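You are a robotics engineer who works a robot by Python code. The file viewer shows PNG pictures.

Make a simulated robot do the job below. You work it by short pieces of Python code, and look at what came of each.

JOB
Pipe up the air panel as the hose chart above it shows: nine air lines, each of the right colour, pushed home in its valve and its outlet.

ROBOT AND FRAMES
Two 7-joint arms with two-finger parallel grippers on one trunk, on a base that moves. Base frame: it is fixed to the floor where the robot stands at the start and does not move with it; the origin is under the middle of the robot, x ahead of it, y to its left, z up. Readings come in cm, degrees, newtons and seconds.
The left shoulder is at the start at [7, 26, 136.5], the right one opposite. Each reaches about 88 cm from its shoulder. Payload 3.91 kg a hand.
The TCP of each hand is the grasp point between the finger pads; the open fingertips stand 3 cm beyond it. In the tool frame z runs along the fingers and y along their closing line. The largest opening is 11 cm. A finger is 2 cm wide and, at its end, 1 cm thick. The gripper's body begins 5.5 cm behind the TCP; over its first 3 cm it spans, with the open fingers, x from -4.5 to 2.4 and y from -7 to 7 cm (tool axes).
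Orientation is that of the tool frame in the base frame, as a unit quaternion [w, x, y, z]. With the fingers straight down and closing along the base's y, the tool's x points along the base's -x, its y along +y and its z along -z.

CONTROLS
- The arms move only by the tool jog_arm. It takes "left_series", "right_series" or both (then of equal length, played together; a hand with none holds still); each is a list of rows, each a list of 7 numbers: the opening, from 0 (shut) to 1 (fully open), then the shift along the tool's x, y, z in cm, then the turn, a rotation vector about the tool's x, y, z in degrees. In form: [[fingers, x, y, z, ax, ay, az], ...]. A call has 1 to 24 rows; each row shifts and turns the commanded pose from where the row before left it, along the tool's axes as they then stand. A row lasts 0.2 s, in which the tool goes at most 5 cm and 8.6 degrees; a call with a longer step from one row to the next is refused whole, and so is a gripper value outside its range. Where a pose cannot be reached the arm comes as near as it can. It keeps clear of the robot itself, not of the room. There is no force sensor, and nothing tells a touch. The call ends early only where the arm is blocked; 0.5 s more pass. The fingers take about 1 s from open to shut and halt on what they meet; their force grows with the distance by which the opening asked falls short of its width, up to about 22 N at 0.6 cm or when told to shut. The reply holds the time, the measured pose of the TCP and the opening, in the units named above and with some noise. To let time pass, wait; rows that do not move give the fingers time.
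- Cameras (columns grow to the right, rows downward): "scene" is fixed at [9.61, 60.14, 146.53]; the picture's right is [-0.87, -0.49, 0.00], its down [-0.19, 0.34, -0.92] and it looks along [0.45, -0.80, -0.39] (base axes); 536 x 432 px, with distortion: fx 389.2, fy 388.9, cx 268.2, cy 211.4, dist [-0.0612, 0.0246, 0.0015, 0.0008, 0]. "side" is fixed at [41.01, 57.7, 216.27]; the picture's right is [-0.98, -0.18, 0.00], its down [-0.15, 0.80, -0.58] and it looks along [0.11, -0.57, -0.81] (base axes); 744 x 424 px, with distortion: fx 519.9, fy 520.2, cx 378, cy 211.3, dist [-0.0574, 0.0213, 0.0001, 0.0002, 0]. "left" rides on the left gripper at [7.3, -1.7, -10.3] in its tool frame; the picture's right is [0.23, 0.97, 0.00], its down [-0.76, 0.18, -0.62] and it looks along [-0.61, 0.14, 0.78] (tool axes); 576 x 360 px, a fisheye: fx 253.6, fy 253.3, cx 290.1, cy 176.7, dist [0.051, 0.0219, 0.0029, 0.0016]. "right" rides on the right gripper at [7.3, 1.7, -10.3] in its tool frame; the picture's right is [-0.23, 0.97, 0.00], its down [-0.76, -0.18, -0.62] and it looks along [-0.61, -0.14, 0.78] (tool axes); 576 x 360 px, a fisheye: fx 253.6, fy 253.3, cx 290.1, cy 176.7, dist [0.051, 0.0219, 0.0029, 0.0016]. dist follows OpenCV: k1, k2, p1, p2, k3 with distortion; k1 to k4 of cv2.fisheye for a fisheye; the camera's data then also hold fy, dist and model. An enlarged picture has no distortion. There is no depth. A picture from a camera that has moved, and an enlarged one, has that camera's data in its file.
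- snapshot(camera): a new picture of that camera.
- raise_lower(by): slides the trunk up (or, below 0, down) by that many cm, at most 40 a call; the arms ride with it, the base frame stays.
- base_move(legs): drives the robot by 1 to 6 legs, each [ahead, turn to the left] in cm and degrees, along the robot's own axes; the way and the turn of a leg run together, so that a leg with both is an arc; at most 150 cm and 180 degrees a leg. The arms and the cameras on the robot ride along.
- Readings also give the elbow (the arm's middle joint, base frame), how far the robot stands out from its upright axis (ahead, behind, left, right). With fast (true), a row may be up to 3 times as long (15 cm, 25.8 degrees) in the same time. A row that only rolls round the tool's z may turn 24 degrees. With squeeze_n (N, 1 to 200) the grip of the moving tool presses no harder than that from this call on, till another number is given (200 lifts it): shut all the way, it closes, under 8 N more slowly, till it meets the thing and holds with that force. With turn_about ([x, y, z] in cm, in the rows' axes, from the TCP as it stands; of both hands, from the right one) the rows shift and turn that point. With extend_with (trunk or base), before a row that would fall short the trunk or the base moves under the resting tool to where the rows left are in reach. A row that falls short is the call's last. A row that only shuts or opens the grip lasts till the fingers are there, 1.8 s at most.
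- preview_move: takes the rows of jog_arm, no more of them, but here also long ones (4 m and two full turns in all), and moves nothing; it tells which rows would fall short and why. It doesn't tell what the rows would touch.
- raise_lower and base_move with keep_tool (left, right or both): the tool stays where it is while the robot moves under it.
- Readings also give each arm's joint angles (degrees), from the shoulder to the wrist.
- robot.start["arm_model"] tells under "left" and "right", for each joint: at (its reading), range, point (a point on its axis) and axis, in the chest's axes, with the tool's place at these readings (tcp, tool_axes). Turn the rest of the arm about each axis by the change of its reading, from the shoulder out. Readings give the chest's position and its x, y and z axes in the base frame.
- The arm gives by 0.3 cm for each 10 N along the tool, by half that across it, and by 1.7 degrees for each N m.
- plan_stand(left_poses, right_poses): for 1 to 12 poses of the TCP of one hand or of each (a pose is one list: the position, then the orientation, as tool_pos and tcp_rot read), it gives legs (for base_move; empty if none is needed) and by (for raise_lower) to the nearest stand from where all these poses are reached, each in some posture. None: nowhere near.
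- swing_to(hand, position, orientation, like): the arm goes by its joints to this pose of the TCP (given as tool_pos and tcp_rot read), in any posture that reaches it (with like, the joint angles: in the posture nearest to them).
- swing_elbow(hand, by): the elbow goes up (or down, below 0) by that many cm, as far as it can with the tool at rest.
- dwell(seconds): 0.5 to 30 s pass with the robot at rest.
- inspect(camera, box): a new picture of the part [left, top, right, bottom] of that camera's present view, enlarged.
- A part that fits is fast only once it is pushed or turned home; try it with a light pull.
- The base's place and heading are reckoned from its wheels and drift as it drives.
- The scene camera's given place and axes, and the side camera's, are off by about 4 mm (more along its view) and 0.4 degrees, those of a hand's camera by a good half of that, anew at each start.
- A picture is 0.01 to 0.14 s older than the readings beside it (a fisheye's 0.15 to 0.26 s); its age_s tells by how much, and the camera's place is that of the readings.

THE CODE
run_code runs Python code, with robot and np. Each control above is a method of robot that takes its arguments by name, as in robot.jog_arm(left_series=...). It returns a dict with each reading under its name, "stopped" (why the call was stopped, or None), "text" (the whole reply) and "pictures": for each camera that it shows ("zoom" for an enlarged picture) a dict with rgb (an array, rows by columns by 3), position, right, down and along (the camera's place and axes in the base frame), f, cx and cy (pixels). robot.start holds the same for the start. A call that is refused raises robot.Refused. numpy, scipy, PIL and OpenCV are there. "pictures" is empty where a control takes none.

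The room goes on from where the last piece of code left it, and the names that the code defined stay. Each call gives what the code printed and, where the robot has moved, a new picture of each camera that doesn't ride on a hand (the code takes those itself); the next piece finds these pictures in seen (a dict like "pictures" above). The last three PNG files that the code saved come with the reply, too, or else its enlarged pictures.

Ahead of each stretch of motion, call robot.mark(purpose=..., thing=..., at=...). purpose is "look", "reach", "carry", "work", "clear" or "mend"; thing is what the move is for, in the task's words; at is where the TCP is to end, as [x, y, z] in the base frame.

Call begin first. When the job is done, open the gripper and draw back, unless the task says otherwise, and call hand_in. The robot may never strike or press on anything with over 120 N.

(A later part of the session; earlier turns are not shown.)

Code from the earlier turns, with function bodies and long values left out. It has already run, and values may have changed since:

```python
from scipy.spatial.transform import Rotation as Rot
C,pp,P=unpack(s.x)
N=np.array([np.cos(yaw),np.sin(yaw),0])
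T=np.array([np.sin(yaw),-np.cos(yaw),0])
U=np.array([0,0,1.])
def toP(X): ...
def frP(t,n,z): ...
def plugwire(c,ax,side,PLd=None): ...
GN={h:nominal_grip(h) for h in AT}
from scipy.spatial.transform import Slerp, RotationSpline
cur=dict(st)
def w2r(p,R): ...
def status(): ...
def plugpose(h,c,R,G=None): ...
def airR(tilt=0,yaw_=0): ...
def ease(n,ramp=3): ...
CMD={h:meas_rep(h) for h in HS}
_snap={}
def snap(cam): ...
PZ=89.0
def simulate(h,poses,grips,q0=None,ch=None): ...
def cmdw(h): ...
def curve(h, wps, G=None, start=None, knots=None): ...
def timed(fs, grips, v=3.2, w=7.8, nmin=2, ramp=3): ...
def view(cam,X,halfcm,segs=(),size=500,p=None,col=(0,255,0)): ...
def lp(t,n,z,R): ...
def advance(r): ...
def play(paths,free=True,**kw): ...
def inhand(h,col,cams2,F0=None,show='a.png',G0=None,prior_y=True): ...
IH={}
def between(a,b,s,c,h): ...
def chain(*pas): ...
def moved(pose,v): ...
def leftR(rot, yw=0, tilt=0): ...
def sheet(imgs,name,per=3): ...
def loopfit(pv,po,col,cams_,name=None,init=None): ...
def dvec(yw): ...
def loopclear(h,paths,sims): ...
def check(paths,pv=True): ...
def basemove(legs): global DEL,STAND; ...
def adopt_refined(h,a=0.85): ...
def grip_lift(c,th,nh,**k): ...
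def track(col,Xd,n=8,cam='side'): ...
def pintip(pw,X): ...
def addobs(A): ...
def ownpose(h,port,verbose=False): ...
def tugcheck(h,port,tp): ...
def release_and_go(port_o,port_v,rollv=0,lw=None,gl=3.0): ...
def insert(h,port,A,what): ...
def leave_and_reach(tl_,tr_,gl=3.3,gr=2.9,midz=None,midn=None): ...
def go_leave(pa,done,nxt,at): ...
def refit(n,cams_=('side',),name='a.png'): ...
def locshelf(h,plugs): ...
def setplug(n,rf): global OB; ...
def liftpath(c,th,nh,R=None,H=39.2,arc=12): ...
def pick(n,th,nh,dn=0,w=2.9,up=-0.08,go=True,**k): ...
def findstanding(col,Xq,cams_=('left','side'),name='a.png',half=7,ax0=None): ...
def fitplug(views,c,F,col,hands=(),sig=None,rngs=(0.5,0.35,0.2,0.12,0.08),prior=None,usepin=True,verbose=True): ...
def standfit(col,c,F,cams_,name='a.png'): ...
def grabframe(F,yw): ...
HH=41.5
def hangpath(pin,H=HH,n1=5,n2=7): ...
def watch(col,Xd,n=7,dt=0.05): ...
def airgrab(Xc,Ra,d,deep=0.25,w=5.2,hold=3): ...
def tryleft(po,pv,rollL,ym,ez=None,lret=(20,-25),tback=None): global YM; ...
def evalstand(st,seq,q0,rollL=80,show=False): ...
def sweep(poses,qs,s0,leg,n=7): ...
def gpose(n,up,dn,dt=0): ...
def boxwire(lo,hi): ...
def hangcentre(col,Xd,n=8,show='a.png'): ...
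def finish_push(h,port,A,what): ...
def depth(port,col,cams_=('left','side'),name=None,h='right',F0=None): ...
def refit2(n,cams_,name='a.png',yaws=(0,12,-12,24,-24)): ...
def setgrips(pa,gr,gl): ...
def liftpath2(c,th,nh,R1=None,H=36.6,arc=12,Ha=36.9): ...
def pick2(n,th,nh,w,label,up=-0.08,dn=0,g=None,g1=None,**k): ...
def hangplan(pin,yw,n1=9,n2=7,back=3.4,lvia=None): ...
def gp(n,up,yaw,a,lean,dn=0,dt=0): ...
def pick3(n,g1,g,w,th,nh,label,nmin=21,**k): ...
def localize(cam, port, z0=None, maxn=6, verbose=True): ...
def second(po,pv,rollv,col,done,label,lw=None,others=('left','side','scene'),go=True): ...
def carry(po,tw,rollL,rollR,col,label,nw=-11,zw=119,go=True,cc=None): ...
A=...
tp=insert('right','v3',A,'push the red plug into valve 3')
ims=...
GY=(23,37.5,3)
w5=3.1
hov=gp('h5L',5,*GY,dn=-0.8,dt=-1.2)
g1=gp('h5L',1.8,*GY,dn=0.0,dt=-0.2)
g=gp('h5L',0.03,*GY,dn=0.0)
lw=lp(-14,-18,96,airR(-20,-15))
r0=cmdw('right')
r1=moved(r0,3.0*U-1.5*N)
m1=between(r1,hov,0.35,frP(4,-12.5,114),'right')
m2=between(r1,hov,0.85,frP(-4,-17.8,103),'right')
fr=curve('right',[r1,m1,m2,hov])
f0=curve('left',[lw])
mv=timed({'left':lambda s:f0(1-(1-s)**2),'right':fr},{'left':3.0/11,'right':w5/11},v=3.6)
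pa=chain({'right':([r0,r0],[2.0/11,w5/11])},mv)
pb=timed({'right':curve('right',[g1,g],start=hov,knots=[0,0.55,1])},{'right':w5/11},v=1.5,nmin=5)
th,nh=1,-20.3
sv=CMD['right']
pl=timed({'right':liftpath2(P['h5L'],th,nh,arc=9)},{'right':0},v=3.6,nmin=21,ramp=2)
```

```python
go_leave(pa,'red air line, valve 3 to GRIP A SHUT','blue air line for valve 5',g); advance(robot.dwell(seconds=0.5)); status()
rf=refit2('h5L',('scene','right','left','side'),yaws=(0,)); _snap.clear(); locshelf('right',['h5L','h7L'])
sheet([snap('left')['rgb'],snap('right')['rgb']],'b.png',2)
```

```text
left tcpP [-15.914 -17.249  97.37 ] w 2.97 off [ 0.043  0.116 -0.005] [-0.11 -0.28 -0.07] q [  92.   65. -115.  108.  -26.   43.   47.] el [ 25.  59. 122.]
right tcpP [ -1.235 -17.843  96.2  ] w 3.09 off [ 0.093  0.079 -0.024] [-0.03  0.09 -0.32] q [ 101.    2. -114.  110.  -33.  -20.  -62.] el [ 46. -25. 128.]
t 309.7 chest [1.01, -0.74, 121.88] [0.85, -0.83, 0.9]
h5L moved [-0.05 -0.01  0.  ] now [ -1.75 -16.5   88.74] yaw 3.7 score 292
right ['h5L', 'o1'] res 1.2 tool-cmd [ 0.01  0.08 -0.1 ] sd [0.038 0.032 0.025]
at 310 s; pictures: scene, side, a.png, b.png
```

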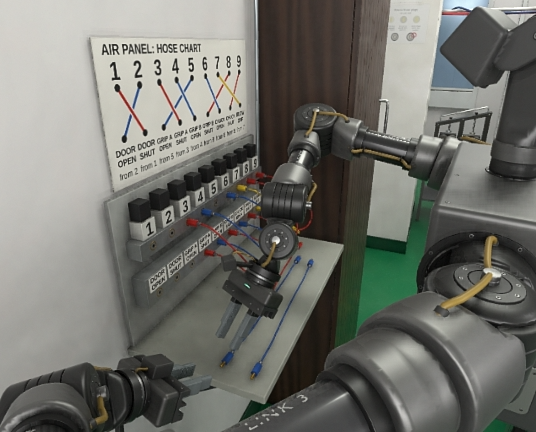

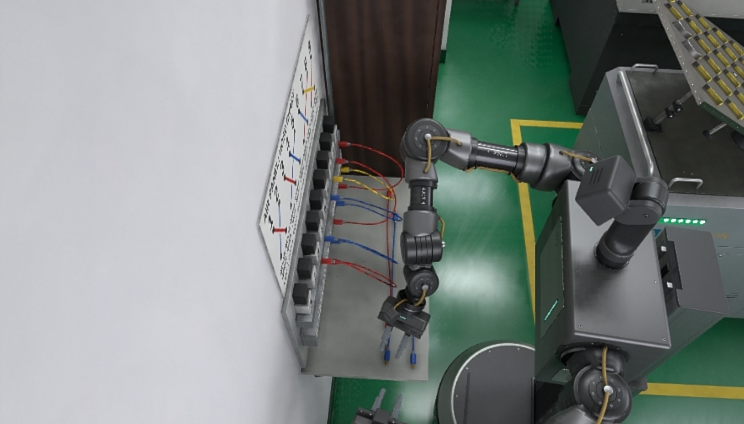

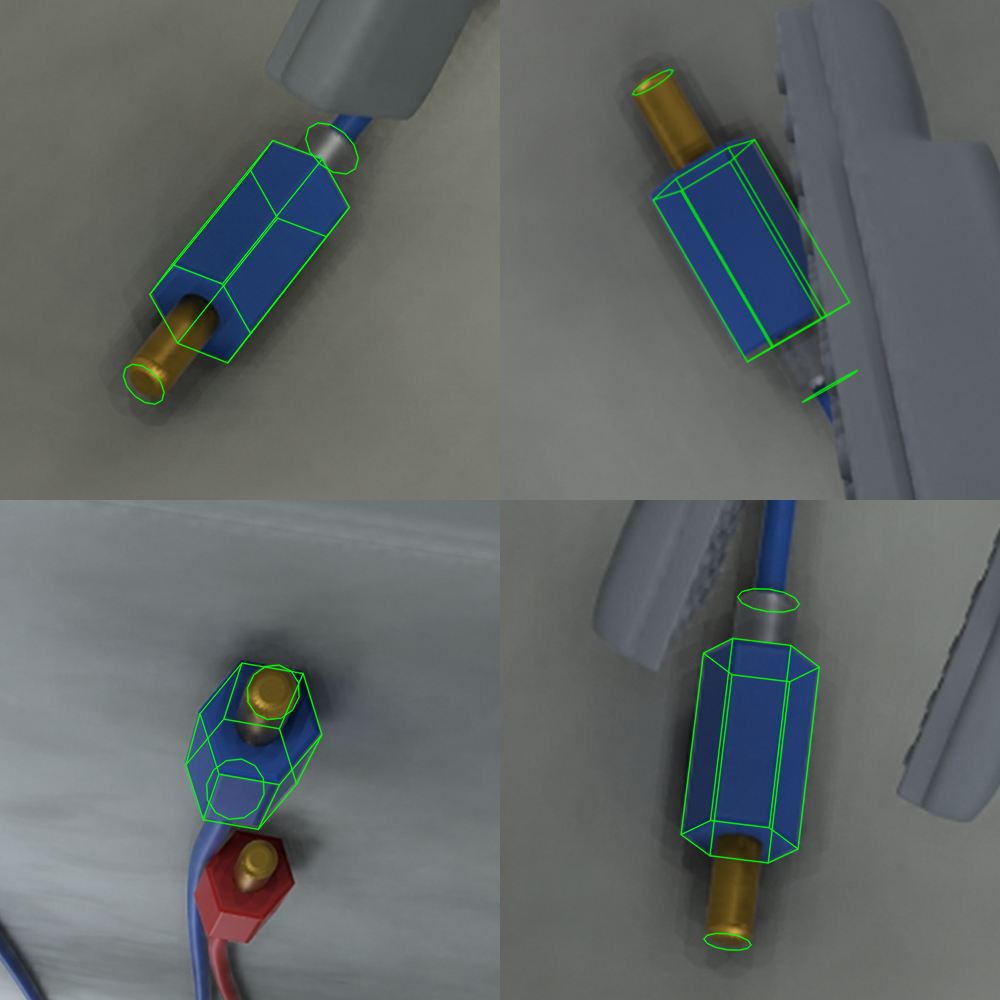

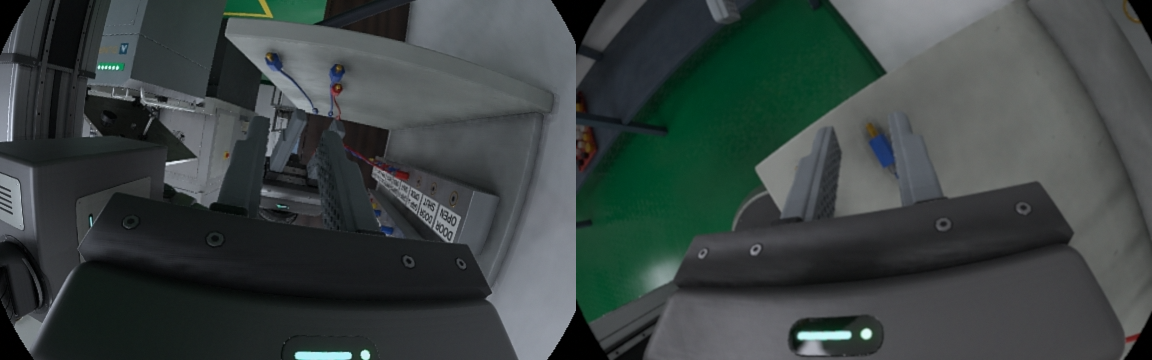

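```python
setplug('h5L',rf); g1=gp('h5L',1.8,*GY,dn=0.0,dt=-0.2); g=gp('h5L',0.02,*GY,dn=0.0)
pick3('h5L',g1,g,w5,th,nh,'blue air line for valve 5',arc=8.5)
Xq=frP(th+5,nh,PZ+1.5); sheet([view(c,Xq,10,[]) for c in('left','side','scene')],'a.png',3)
```

```text
rows 9
left err 0.00 margin 32 q_end [  92.   65. -115.  108.  -26.   43.   48.] el [ 26.  59. 121.] {}
right err 0.00 margin 25 q_end [  95.    3. -118.  107.  -28.  -22.  -69.] el [ 46. -25. 124.] {'Hshelf': (0.02, 6)}
arm-arm 8.8 at 0
  loops right {'v3o4': (1.2, 8, 4)}
preview: every row is in reach
width 1.34
rows 21
left err 0.00 margin 32 q_end [  92.   65. -115.  108.  -26.   43.   48.] el [ 26.  59. 121.] {}
right err 0.00 margin 26 q_end [129.  16. -95. 103. -38.  34. -70.] el [ 37. -34. 145.] {'Hshelf': (0.58, 0)}
arm-arm 8.8 at 3
  loops right {'v3o4': (1.4, 2, 0)}
preview: every row is in reach
left tcpP [-15.904 -17.25   97.37 ] w 2.97 off [ 0.045  0.097 -0.004] [-0.09 -0.22 -0.06] q [  92.   65. -115.  108.  -26.   43.   47.] el [ 26.  59. 121.]
right tcpP [  2.662 -20.211 128.05 ] w 1.34 off [-0.022 -0.008  0.177] [-0.2  -0.05 -0.02] q [129.  16. -95. 102. -38.  35. -70.] el [ 37. -33. 145.]
t 318.9 chest [0.89, -0.76, 122.06] [0.85, -0.83, 0.9]
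at 320 s; pictures: scene, side, a.png
```

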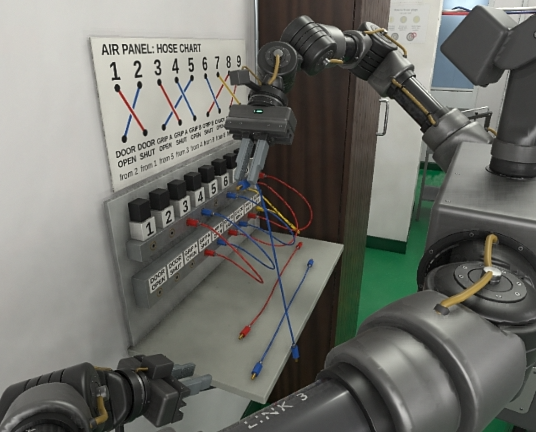

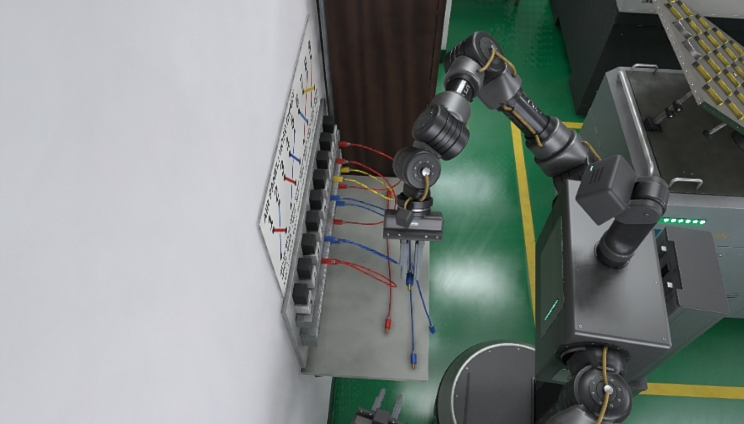

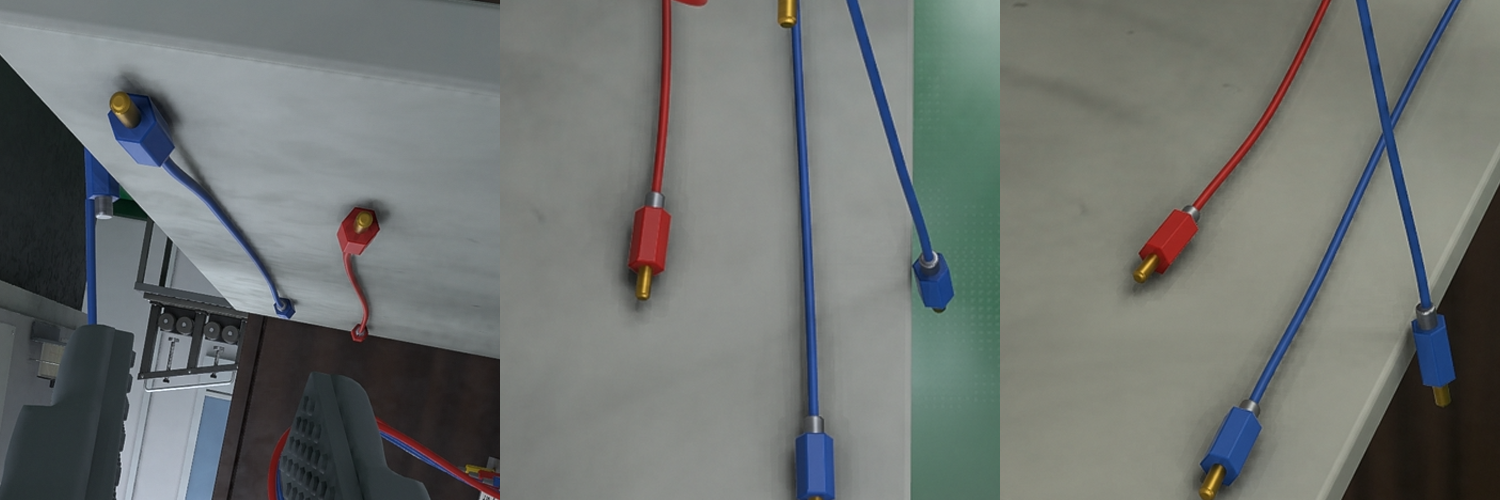

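```python
_snap.clear(); Xq=frP(7.5,-27.7,87.5)
c,F=findstanding('b',Xq,('side','scene'),half=3.5); print(toP(c))
for yw in(0,-15,-30,-40):
    f=curve('left',[lp(toP(c)[0],-28.2,91.5,airR(0,yw))]); s=simulate('left',[f(x) for x in np.linspace(0,1,10)],[0.4]*10); print(yw,round(min(o['m'] for o in s)),s[-1]['q'].round(),s[-1]['el'].round())
print(cur['stands out'])
```

```text
blob [  6.47 -28.04  87.31] [0.02 0.02]
standing [  6.84 -27.88  87.31] axis [-0.04  -0.187 -0.982] corner dir [ 0.1   0.98 -0.19] score 127 tip z 84.86 [[-0.0, 0.0], [0.01, -0.0]]
[  6.841 -27.875  87.31 ]
0 8 [  89.   31. -113.  136.  -29.  -26.   91.] [ 41.  43. 120.]
-15 15 [  90.   31. -113.  129.  -30.   -9.   78.] [ 41.  43. 121.]
-30 21 [  92.   29. -113.  122.  -32.    7.   66.] [ 42.  41. 122.]
-40 25 [  93.   26. -114.  118.  -34.   16.   58.] [ 43.  40. 123.]
[52.2, 28.4, 66.9, 39.1]
at 320 s; pictures: a.png
```

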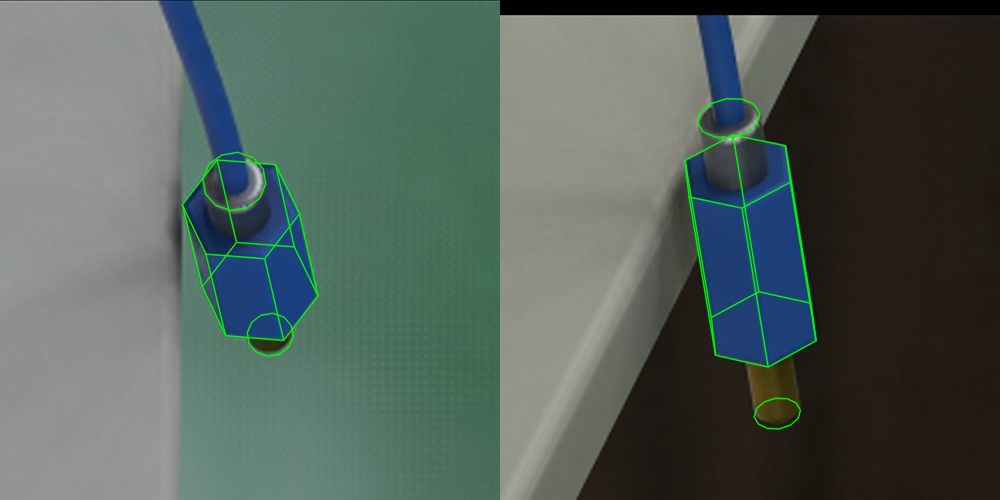

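```python
r0=cmdw('right'); c0=r0[0]+r0[1]@GN['right'][0]; a0=toP(c0); a1=np.array([6.84-6.25,-28.1,PZ+37.6]); rp_=[]
n1,n2=8,8
for i in range(1,n1+1):
    s=i/n1; sl=s*s*(3-2*s); rp_.append(plugpose('right',frP(*(a0+(a1-a0)*[sl,sl,s*s])),r0[1]))
for s in np.linspace(0,1,n2+1)[1:]: rp_.append(plugpose('right',frP(a1[0],a1[1],a1[2]+(HH-37.6)*(0.5*s+0.5*s*s*(3-2*s))),r0[1]))
Xd=frP(6.84,-28.2,PZ+HH-38.7); yw=-25; d=dvec(yw); Ra=airR(0,yw)
fl=curve('left',[plugpose('left',Xd-3.6*d,Ra)]); lp_=[fl(s) for s in ease(len(rp_),3)]
pa={'left':(lp_,[4.1/11]+[5.2/11]*(len(rp_)-1)),'right':(rp_,[0]*len(rp_))}
if check(pa):
    robot.mark(purpose='reach',thing='second plug of the blue air line',at=[float(x) for x in w2r(*plugpose('left',Xd,Ra))[0]]); play(pa); status()
    out,ps_=watch('b',Xd,n=12); print(toP(Xd)); sheet([view(None,Xd,6,plugwire(Xd,-U,N),p=p) for p in ps_[::2]],'a.png',3)
```

```text
rows 16
left err 0.00 margin 20 q_end [  92.   35. -114.  124.  -32.    6.   66.] el [ 40.  45. 122.] {'Hshelf': (2.51, 15)}
right err 0.00 margin 28 q_end [135.  18. -87. 111. -38.  35. -58.] el [ 34. -35. 148.] {}
arm-arm 17.7 at 15
preview: every row is in reach
left tcpP [  2.239 -25.973  93.4  ] w 5.16 off [-0.023  0.029 -0.095] [-0.    0.12  0.04] q [  92.   35. -114.  124.  -32.    6.   66.] el [ 40.  45. 122.]
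right tcpP [  2.211 -28.066 132.79 ] w 1.34 off [-0.047 -0.046  0.062] [-0.12 -0.03 -0.01] q [136.  18. -87. 111. -38.  35. -58.] el [ 34. -35. 149.]
t 323.6 chest [0.89, -0.75, 122.08] [0.85, -0.83, 0.9]
pin t [6.4 6.3 6.3 6.3 6.5 6.7 6.7 6.5 6.5 6.3 6.3 6.3] n [-28.5 -28.4 -28.  -27.6 -27.7 -28.  -28.3 -28.5 -28.4 -28.  -28.  -28. ]
[  6.84  -28.2    91.537]
at 325 s; pictures: scene, side, a.png
```

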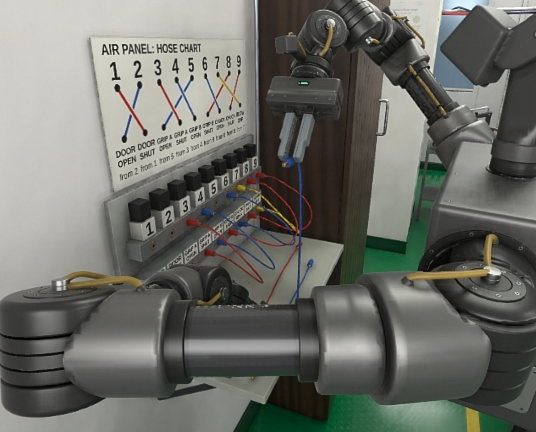

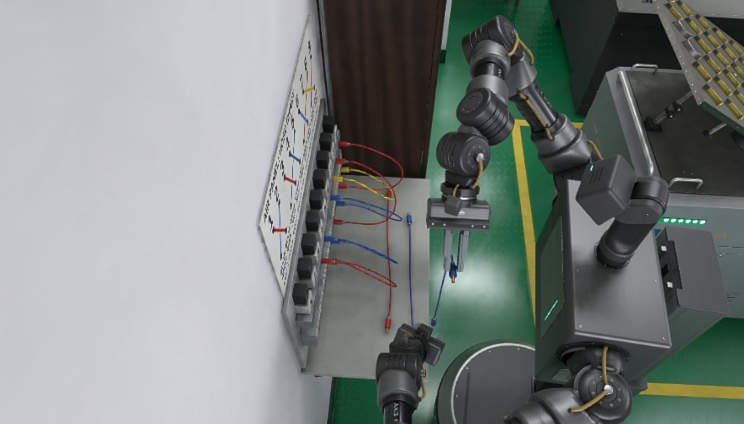

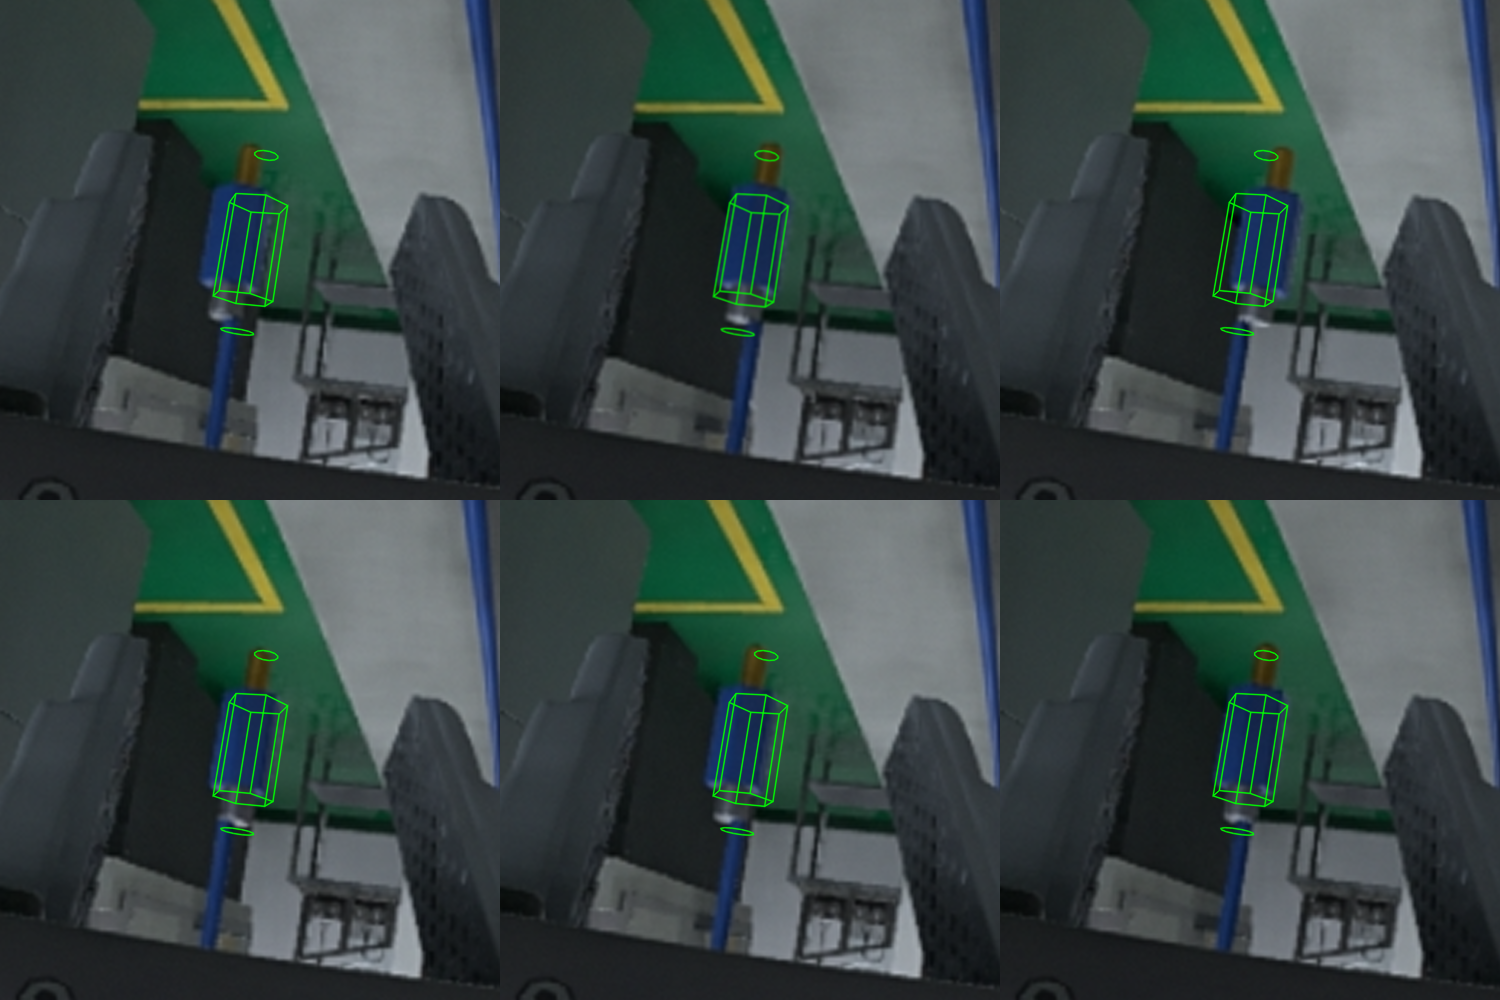

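```python
_snap.clear(); c,F=findstanding('b',frP(6.5,-28.05,91.45),('left','side'),half=3.2,ax0=-U,name='c.png'); print(toP(c)-toP(Xd))
if np.linalg.norm(c-Xd)<0.9:
    airgrab(c+0.05*U,Ra,d,deep=0.15,hold=1); status()
    IH['left']=inhand('left','b',[]); IH['right']=inhand('right','b',['scene','side'],show='b.png')
    for rl,ym in[(85,-38),(80,-25),(85,-15),(75,-20)]: tryleft('o3','v5',rl,ym,lret=(20,-32))
    YM=-25; A=carry('o3',21,82,0,'b','blue air line to GRIP A OPEN',nw=-10.5,zw=118.5,go=False)
```

```text
blob [  6.43 -27.98  91.33] [0.05 0.05]
standing [  6.91 -28.17  91.3 ] axis [-0.008  0.008 -1.   ] corner dir [0.5  0.87 0.  ] score 134 tip z 88.8 [[-0.0, -0.0], [-0.21, -0.02]]
[ 0.072  0.029 -0.239]
left tcpP [  5.809 -27.656  93.1  ] w 1.36 off [ 0.047 -0.06  -0.172] [-0.    0.12  0.04] q [  90.   30. -112.  124.  -32.    1.   70.] el [ 41.  42. 121.]
right tcpP [  2.231 -28.068 132.78 ] w 1.34 off [-0.023 -0.041  0.044] [-0.09 -0.02 -0.01] q [136.  18. -87. 111. -38.  35. -58.] el [ 34. -35. 149.]
t 327.9 chest [0.89, -0.76, 122.08] [0.85, -0.83, 0.9]
fit n [36] med 0.06 sd [0.026 0.117 0.04 ] [2.3 1.3 0.5] shifts [[-0.0, 0.0]] dil [[-0.007, -0.01]]
left in tool [ 0.229 -0.028  2.409] axis [0.666 0.008 0.746] a 48.3 yaw 0.4 roll 5.0
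fit n [44, 43, 51] med 0.13 sd [0.009 0.013 0.046] [1.  0.2 0.2] shifts [[-0.0, 0.0], [-0.13, -0.01], [-0.12, -0.06]] dil [[-0.002, -0.015], [-0.007, -0.011], [-0.013, -0.021]]
right in tool [-0.122 -0.004  3.134] axis [0.804 0.001 0.595] a 36.5 yaw 0.1 roll 2.0
85 -38 None e0.0 m14 j6 39 pre [ 57.  27. -97. 111.  39. -39. -47.] [ 37.  40. 103.] end [  75.   54. -101.  118.    1.    2.   -6.] {'shelf': 3.9}
80 -25 None e0.0 m11 j6 43 pre [ 59.  27. -96. 112.  34. -43. -48.] [ 37.  40. 104.] end [ 73.  54. -98. 118.  -1.   2.  -7.] {}
85 -15 None e0.0 m8 j6 49 pre [ 53.  27. -91. 111.  35. -38. -49.] [ 35.  40. 101.] end [ 70.  54. -93. 118.  -4.   2.  -7.] {'shelf': 3.8}
75 -20 None e0.0 m10 j6 48 pre [ 61.  28. -96. 113.  29. -48. -47.] [ 38.  40. 105.] end [ 72.  54. -97. 118.  -2.   2.  -7.] {}
rows 20
left err 0.00 margin 11 q_end [ 57.  27. -95. 112.  35. -42. -48.] el [ 37.  40. 103.] {'Hshelf': (2.48, 0), 'Hlowrail': (3.33, 19), 'Ashelf': (4.77, 19)}
right err 0.00 margin 16 q_end [ 137.   17. -109.  118.  -68.    1.    4.] el [ 34. -35. 148.] {}
arm-arm 15.5 at 2
  loops left {'v3o4': (0.6, 9, 2)}
preview: every row is in reach
(array([239., 103.]), False, 38)
ends apart max 36.8
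at 328 s; pictures: scene, side, c.png, a.png, b.png
```

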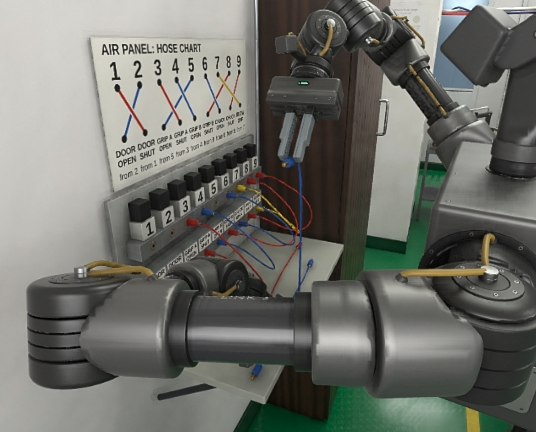

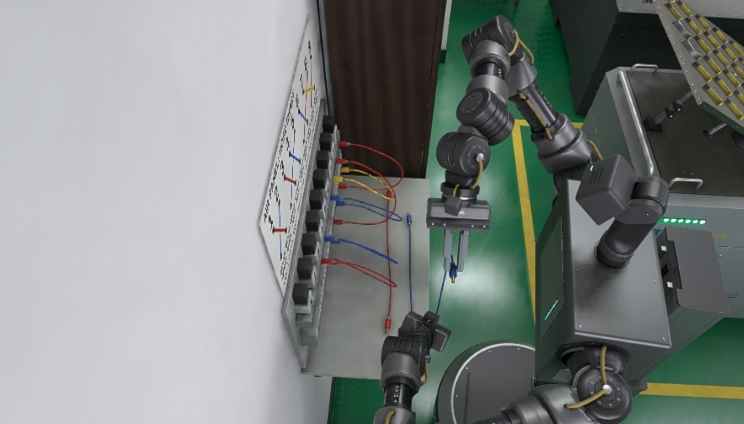

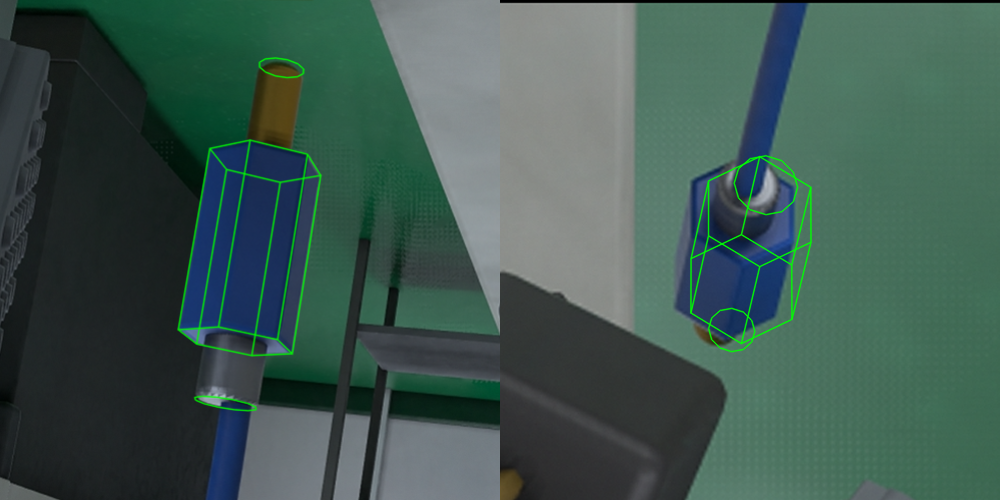

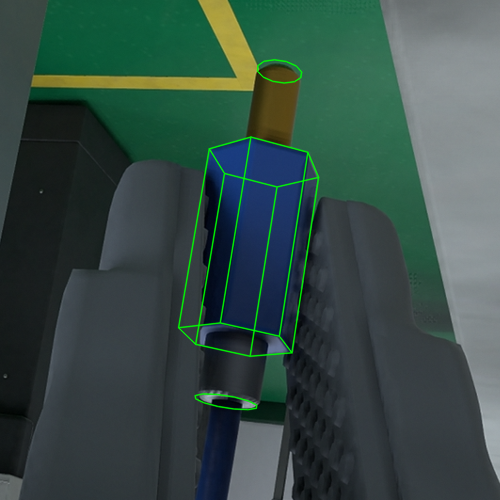

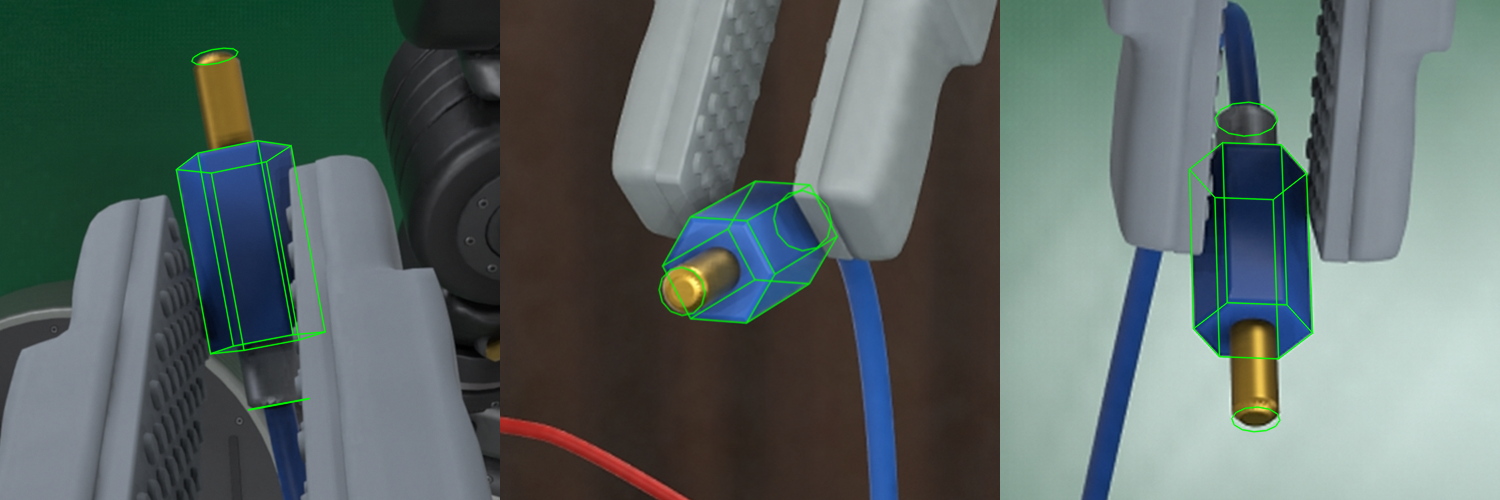

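```python
def cc2(w1,w2,ym=-32,kn=(0,0.45,0.8,1)):
    def f(l0,r0,tl,tr):
        c=toP(r0[0]+r0[1]@GN['right'][0]); d_=toP(tr[0]+tr[1]@GN['right'][0])
        def yawed(s,cpos,yw):
            R=Rot.from_rotvec(U*np.radians(yw)).as_matrix()@Slerp([0,1],Rot.from_matrix([airR(0,0),tl[1]]))(s).as_matrix(); return plugpose('left',cpos,R)
        wl=[yawed(0.55,frP(*w1),ym*0.8),yawed(0.95,frP(*w2),ym*0.5),tl]
        wr=[between(r0,tr,0.55,frP(c[0]+(d_[0]-c[0])*0.4,(c[1]+d_[1])/2-1,c[2]-4),'right'),tr]
        return {'left':curve('left',wl,start=l0,knots=list(kn)),'right':curve('right',wr,start=r0,knots=[0,0.45,1])}
    return f
ccE=cc2((6.3,-17,97.8),(10.3,-8,99.1),-36)
A=carry('o3',20,80,0,'b','blue air line to GRIP A OPEN',nw=-11,zw=118.5,go=False,cc=ccE)
```

```text
rows 20
left err 0.00 margin 15 q_end [ 60.  27. -98. 112.  36. -44. -47.] el [ 38.  40. 104.] {'Hshelf': (2.47, 0), 'Hlowrail': (3.33, 19), 'Ashelf': (5.42, 19)}
right err 0.00 margin 17 q_end [ 138.   15. -109.  118.  -67.    2.    6.] el [ 34. -34. 149.] {}
arm-arm 15.3 at 19
  loops left {'v3o4': (1.2, 19, 0)}
preview: every row is in reach
(array([245.,  98.]), False, 38)
ends apart max 36.8
at 328 s; pictures: scene, side
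```

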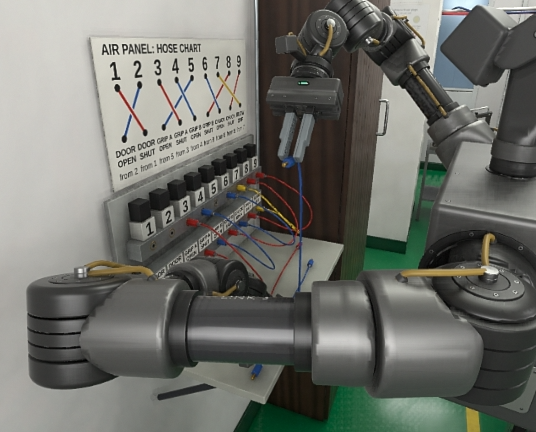

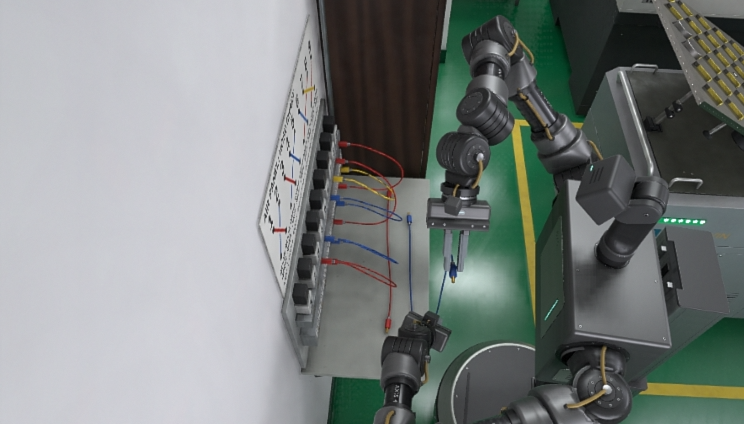

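```python
A=carry('o3',20,80,0,'b','blue air line to GRIP A OPEN',nw=-11,zw=118.5,cc=ccE)
```

```text
rows 20
left err 0.00 margin 15 q_end [ 60.  27. -98. 112.  36. -44. -47.] el [ 38.  40. 104.] {'Hshelf': (2.47, 0), 'Hlowrail': (3.33, 19), 'Ashelf': (5.42, 19)}
right err 0.00 margin 17 q_end [ 138.   15. -109.  118.  -67.    2.    6.] el [ 34. -34. 149.] {}
arm-arm 15.3 at 19
  loops left {'v3o4': (1.2, 19, 0)}
preview: every row is in reach
(array([245.,  98.]), False, 38)
ends apart max 36.8
left tcpP [10.959 -6.147 99.35 ] w 1.36 off [-0.008  0.067 -0.009] [ 0.01 -0.04  0.03] q [ 60.  27. -99. 112.  36. -44. -47.] el [ 38.  41. 104.]
right tcpP [ 19.931 -12.612 121.09 ] w 1.34 off [-0.047  0.111 -0.001] [ 0.1  -0.01  0.23] q [ 138.   15. -109.  118.  -66.    1.    6.] el [ 34. -34. 149.]
t 332.9 chest [0.89, -0.75, 122.09] [0.85, -0.83, 0.9]
left ['o3', 'v2', 'v5'] corr [ 0.03 -0.06 -0.    0.08 -0.01 -0.02] res 0.4 
right ['o3', 'o2', 'v2', 'v1', 'v5'] corr [ 0.21 -0.05  0.03  0.02  0.01 -0.04] res 0.8 
side [] corr [0. 0. 0. 0. 0. 0.] res None 
fit n [38, 43, 52] med 0.11 sd [0.008 0.013 0.011] [1.3 0.3 0.3] shifts [[0.0, 0.0], [0.0, -0.01], [0.04, 0.03]] dil [[-0.001, -0.01], [-0.006, -0.015], [-0.009, -0.017]]
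tip off (t,n,z) [-0.004 -1.646  0.015] axis deg (t,z) [-0.15 -0.42] tool-cmd [0.   0.13 0.03] G [ 0.206 -0.019  2.414]
at 333 s; pictures: scene, side, a.png, b.png
```

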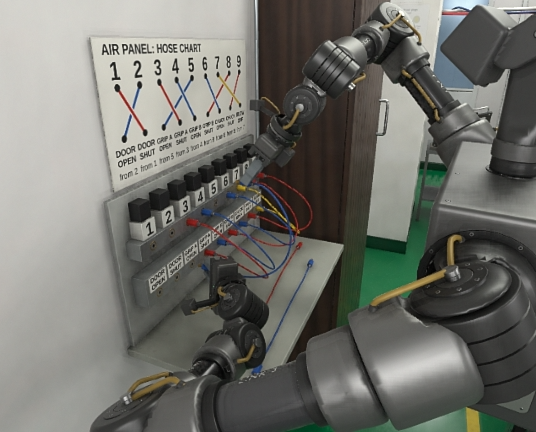

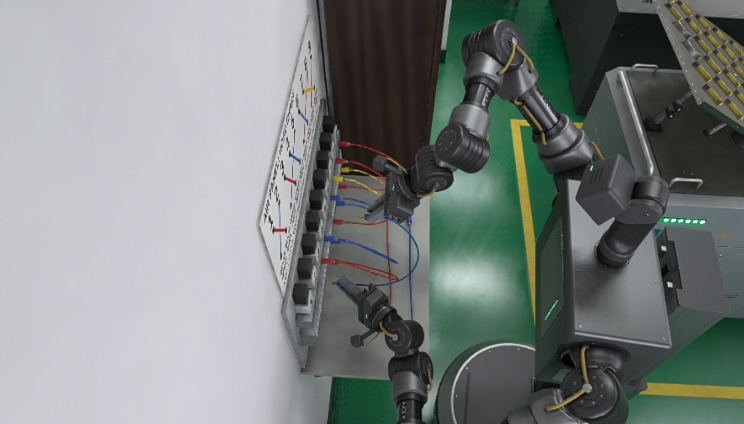

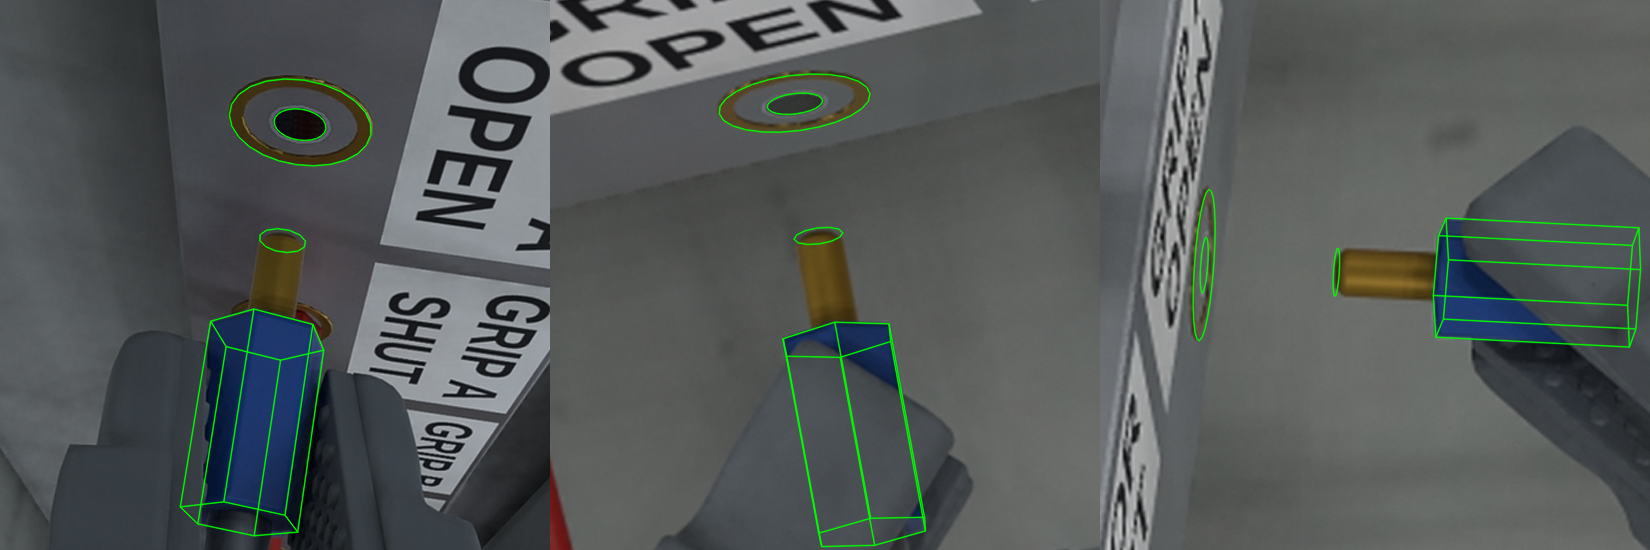

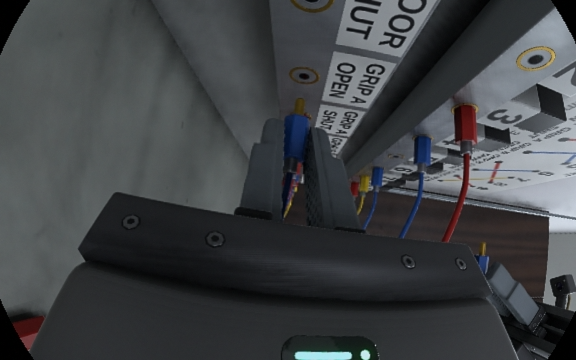

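```python
addobs(A); tp=insert('left','o3',A,'push the blue plug into GRIP A OPEN')
```

```text
at mouth [ 0.001 -0.495  0.104] ['o2', 'o3', 'v2', 'v5']
left ['o2', 'v2', 'v5'] corr [-0.07  0.08 -0.04  0.03  0.12 -0.04] res 0.7 
tool-cmd [-0.15 -0.8   0.04] rot [ 0.05  0.24 -0.35] plug centre by hand [ 0.   -1.16  0.01]
at 336 s; pictures: scene, side, a.png
```

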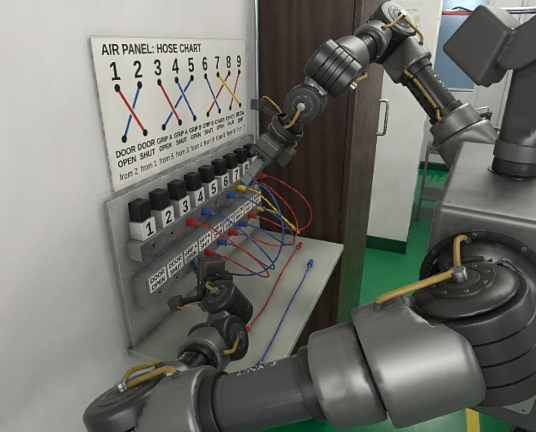

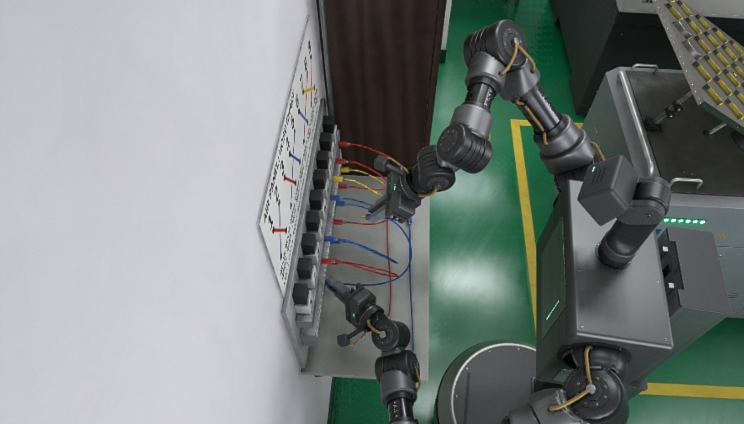

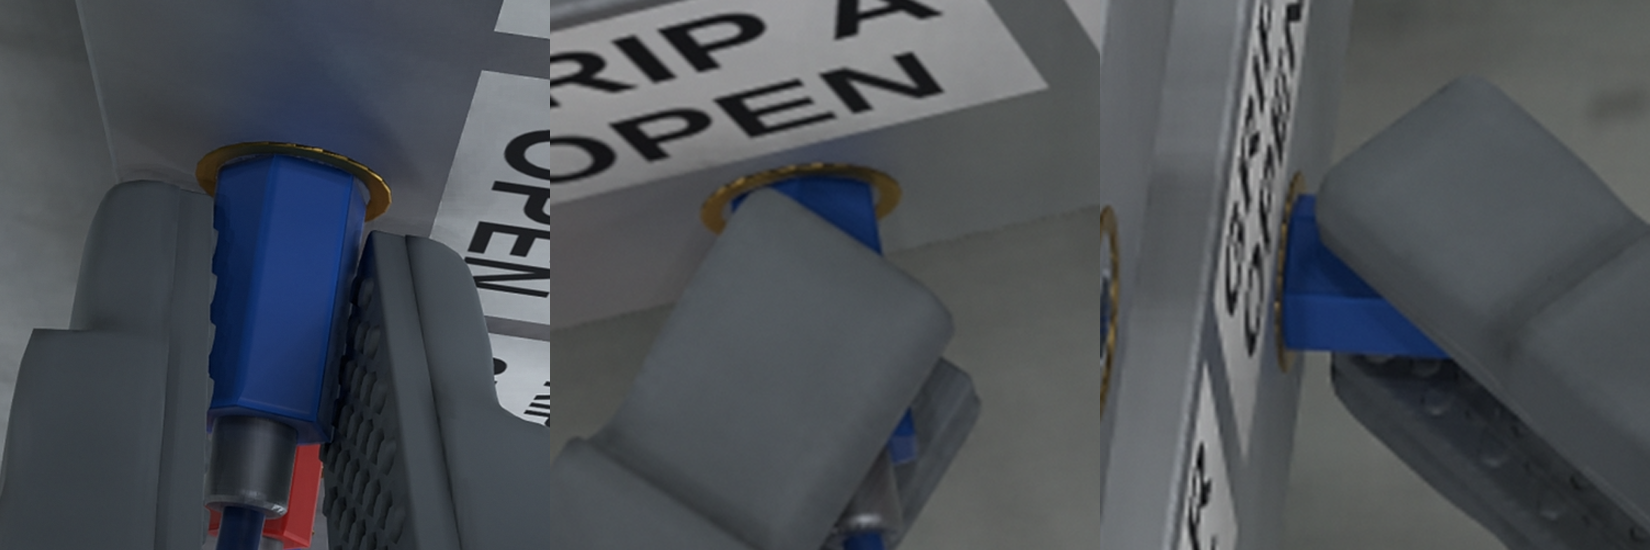

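```python
if tugcheck('left','o3',tp):
    A=second('o3','v5',0,'b','blue plug in GRIP A OPEN','blue air line to valve 5',lw=lp(2.5,-12,99.5,leftR(22,-30)))
```

```text
pull 0.14 cm; plug at -1.16 -> -1.16
rows 14
left err 0.00 margin 23 q_end [  75.   53. -103.  121.    2.   -4.   -5.] el [ 32.  54. 115.] {'Hlowrail': (0.33, 1), 'Hwall': (3.83, 0)}
right err 0.00 margin 17 q_end [ 126.   19. -117.  112.  -61.  -10.   -6.] el [ 39. -36. 142.] {'Huprail': (3.48, 13), 'Hvalves': (4.05, 13)}
arm-arm 15.6 at 0
  loops left {'v3o4': (2.7, 1, 0)}
preview: every row is in reach
(array([407.,  96.]), False, 39)
left tcpP [  0.335 -12.748 100.23 ] w 2.96 off [ 0.012  0.086 -0.055] [-0.18  0.06  0.07] q [  75.   53. -102.  120.    1.   -3.   -5.] el [ 31.  54. 115.]
right tcpP [ 24.653  -6.074 112.7  ] w 1.34 off [-0.1    0.002  0.027] [ 0.02 -0.03  0.25] q [ 126.   20. -117.  111.  -60.  -10.   -6.] el [ 39. -36. 142.]
t 341.4 chest [0.92, -0.65, 122.25] [0.85, -0.83, 0.9]
right ['v5', 'v2', 'o1'] corr [ 0.16  0.07 -0.06 -0.01 -0.01  0.01] res 0.2 
left ['v5', 'v2', 'v1'] corr [-0.02  0.    0.05  0.02  0.01  0.  ] res 0.2 
side [] corr [0. 0. 0. 0. 0. 0.] res None 
scene ['v5'] corr [-0.01 -0.02 -0.    0.   -0.    0.  ] res 0.1 
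fit n [40, 76, 49, 43] med 0.15 sd [0.005 0.009 0.01 ] [1.4 0.1 0.3] shifts [[0.0, 0.0], [0.01, -0.01], [-0.01, -0.02], [-0.01, 0.0]] dil [[-0.01, -0.017], [-0.005, -0.011], [-0.031, -0.055], [-0.016, -0.012]]
tip off (t,n,z) [-0.089 -1.777 -0.074] axis deg (t,z) [-0.46  0.28] tool-cmd [-0.    0.02 -0.05] G [-0.155 -0.02   3.188]
at 341 s; pictures: scene, side, a.png, b.png
```

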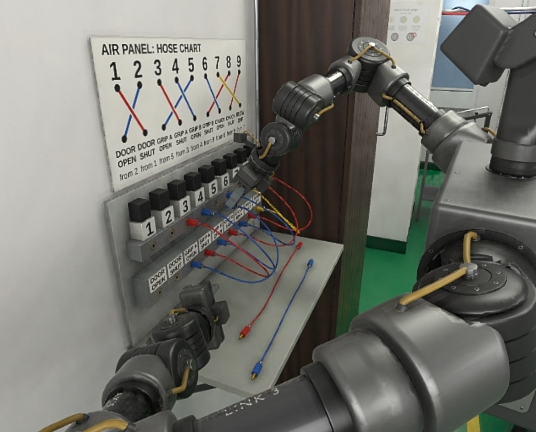

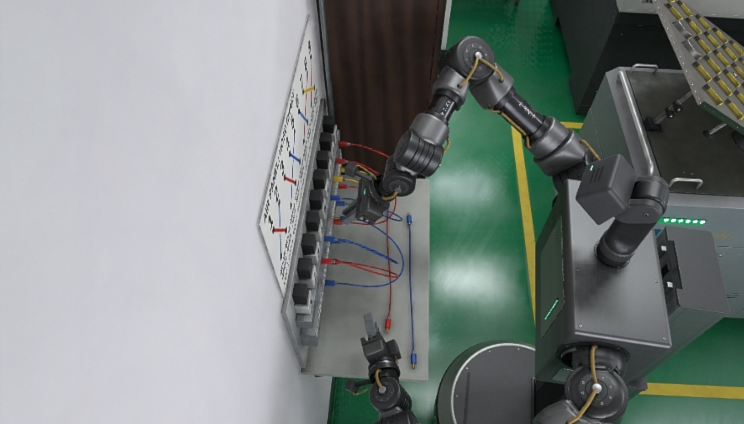

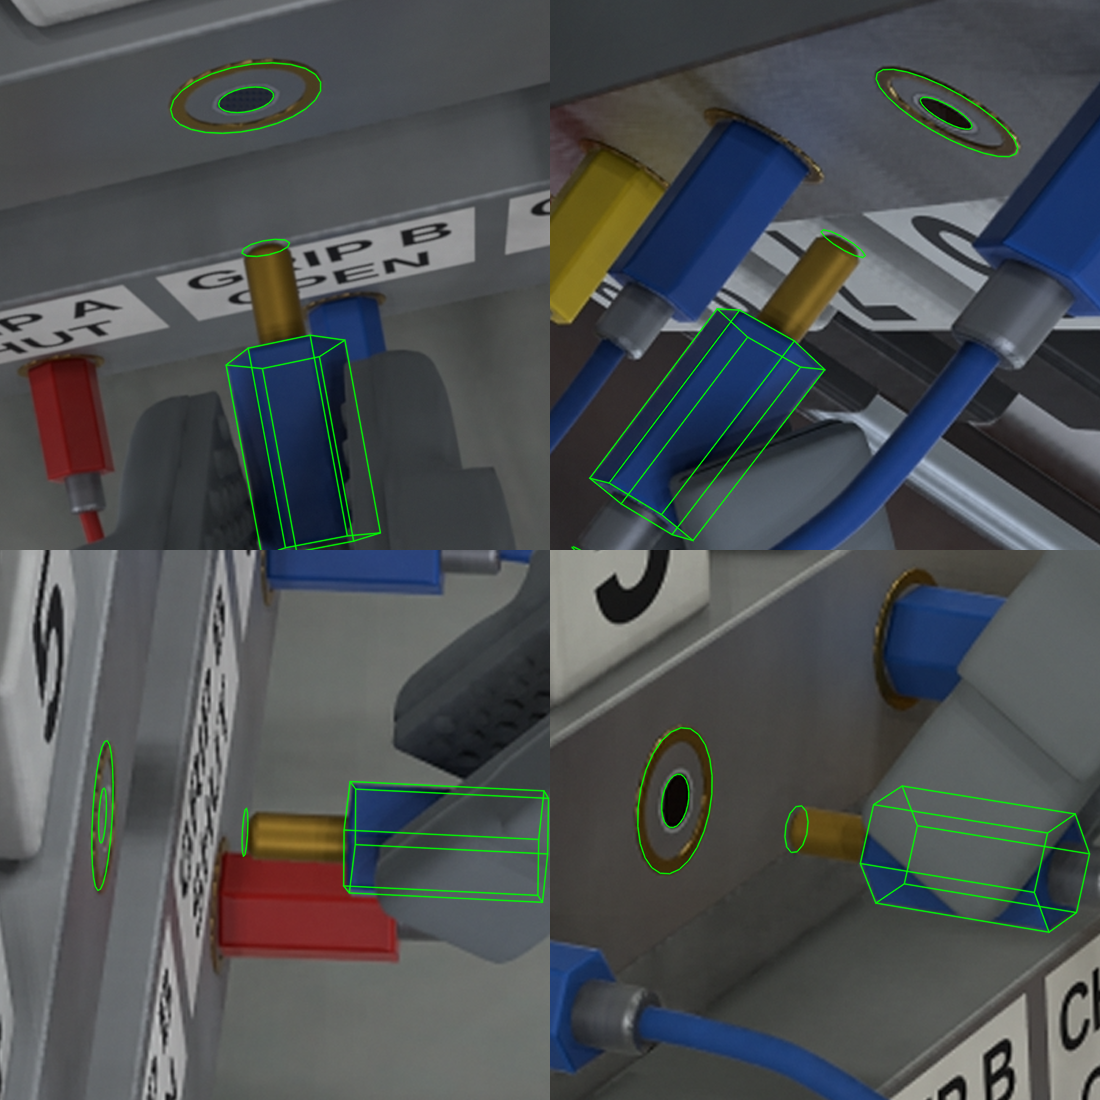

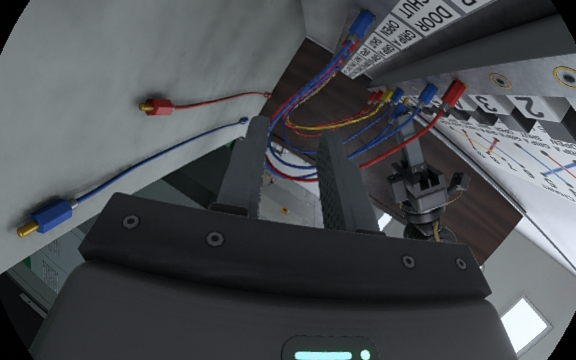

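```python
addobs(A); tp=insert('right','v5',A,'push the blue plug into valve 5')
```

```text
at mouth [ 0.061 -0.355 -0.042] ['o1', 'v2', 'v5']
right ['v2'] corr [ 0.03 -0.    0.03  0.    0.02  0.  ] res 0.0 
tool-cmd [-0.1  -0.78  0.08] rot [-0.12  0.6  -0.17] plug centre by hand [-0.09 -1.16 -0.08]
at 345 s; pictures: scene, side, a.png
```

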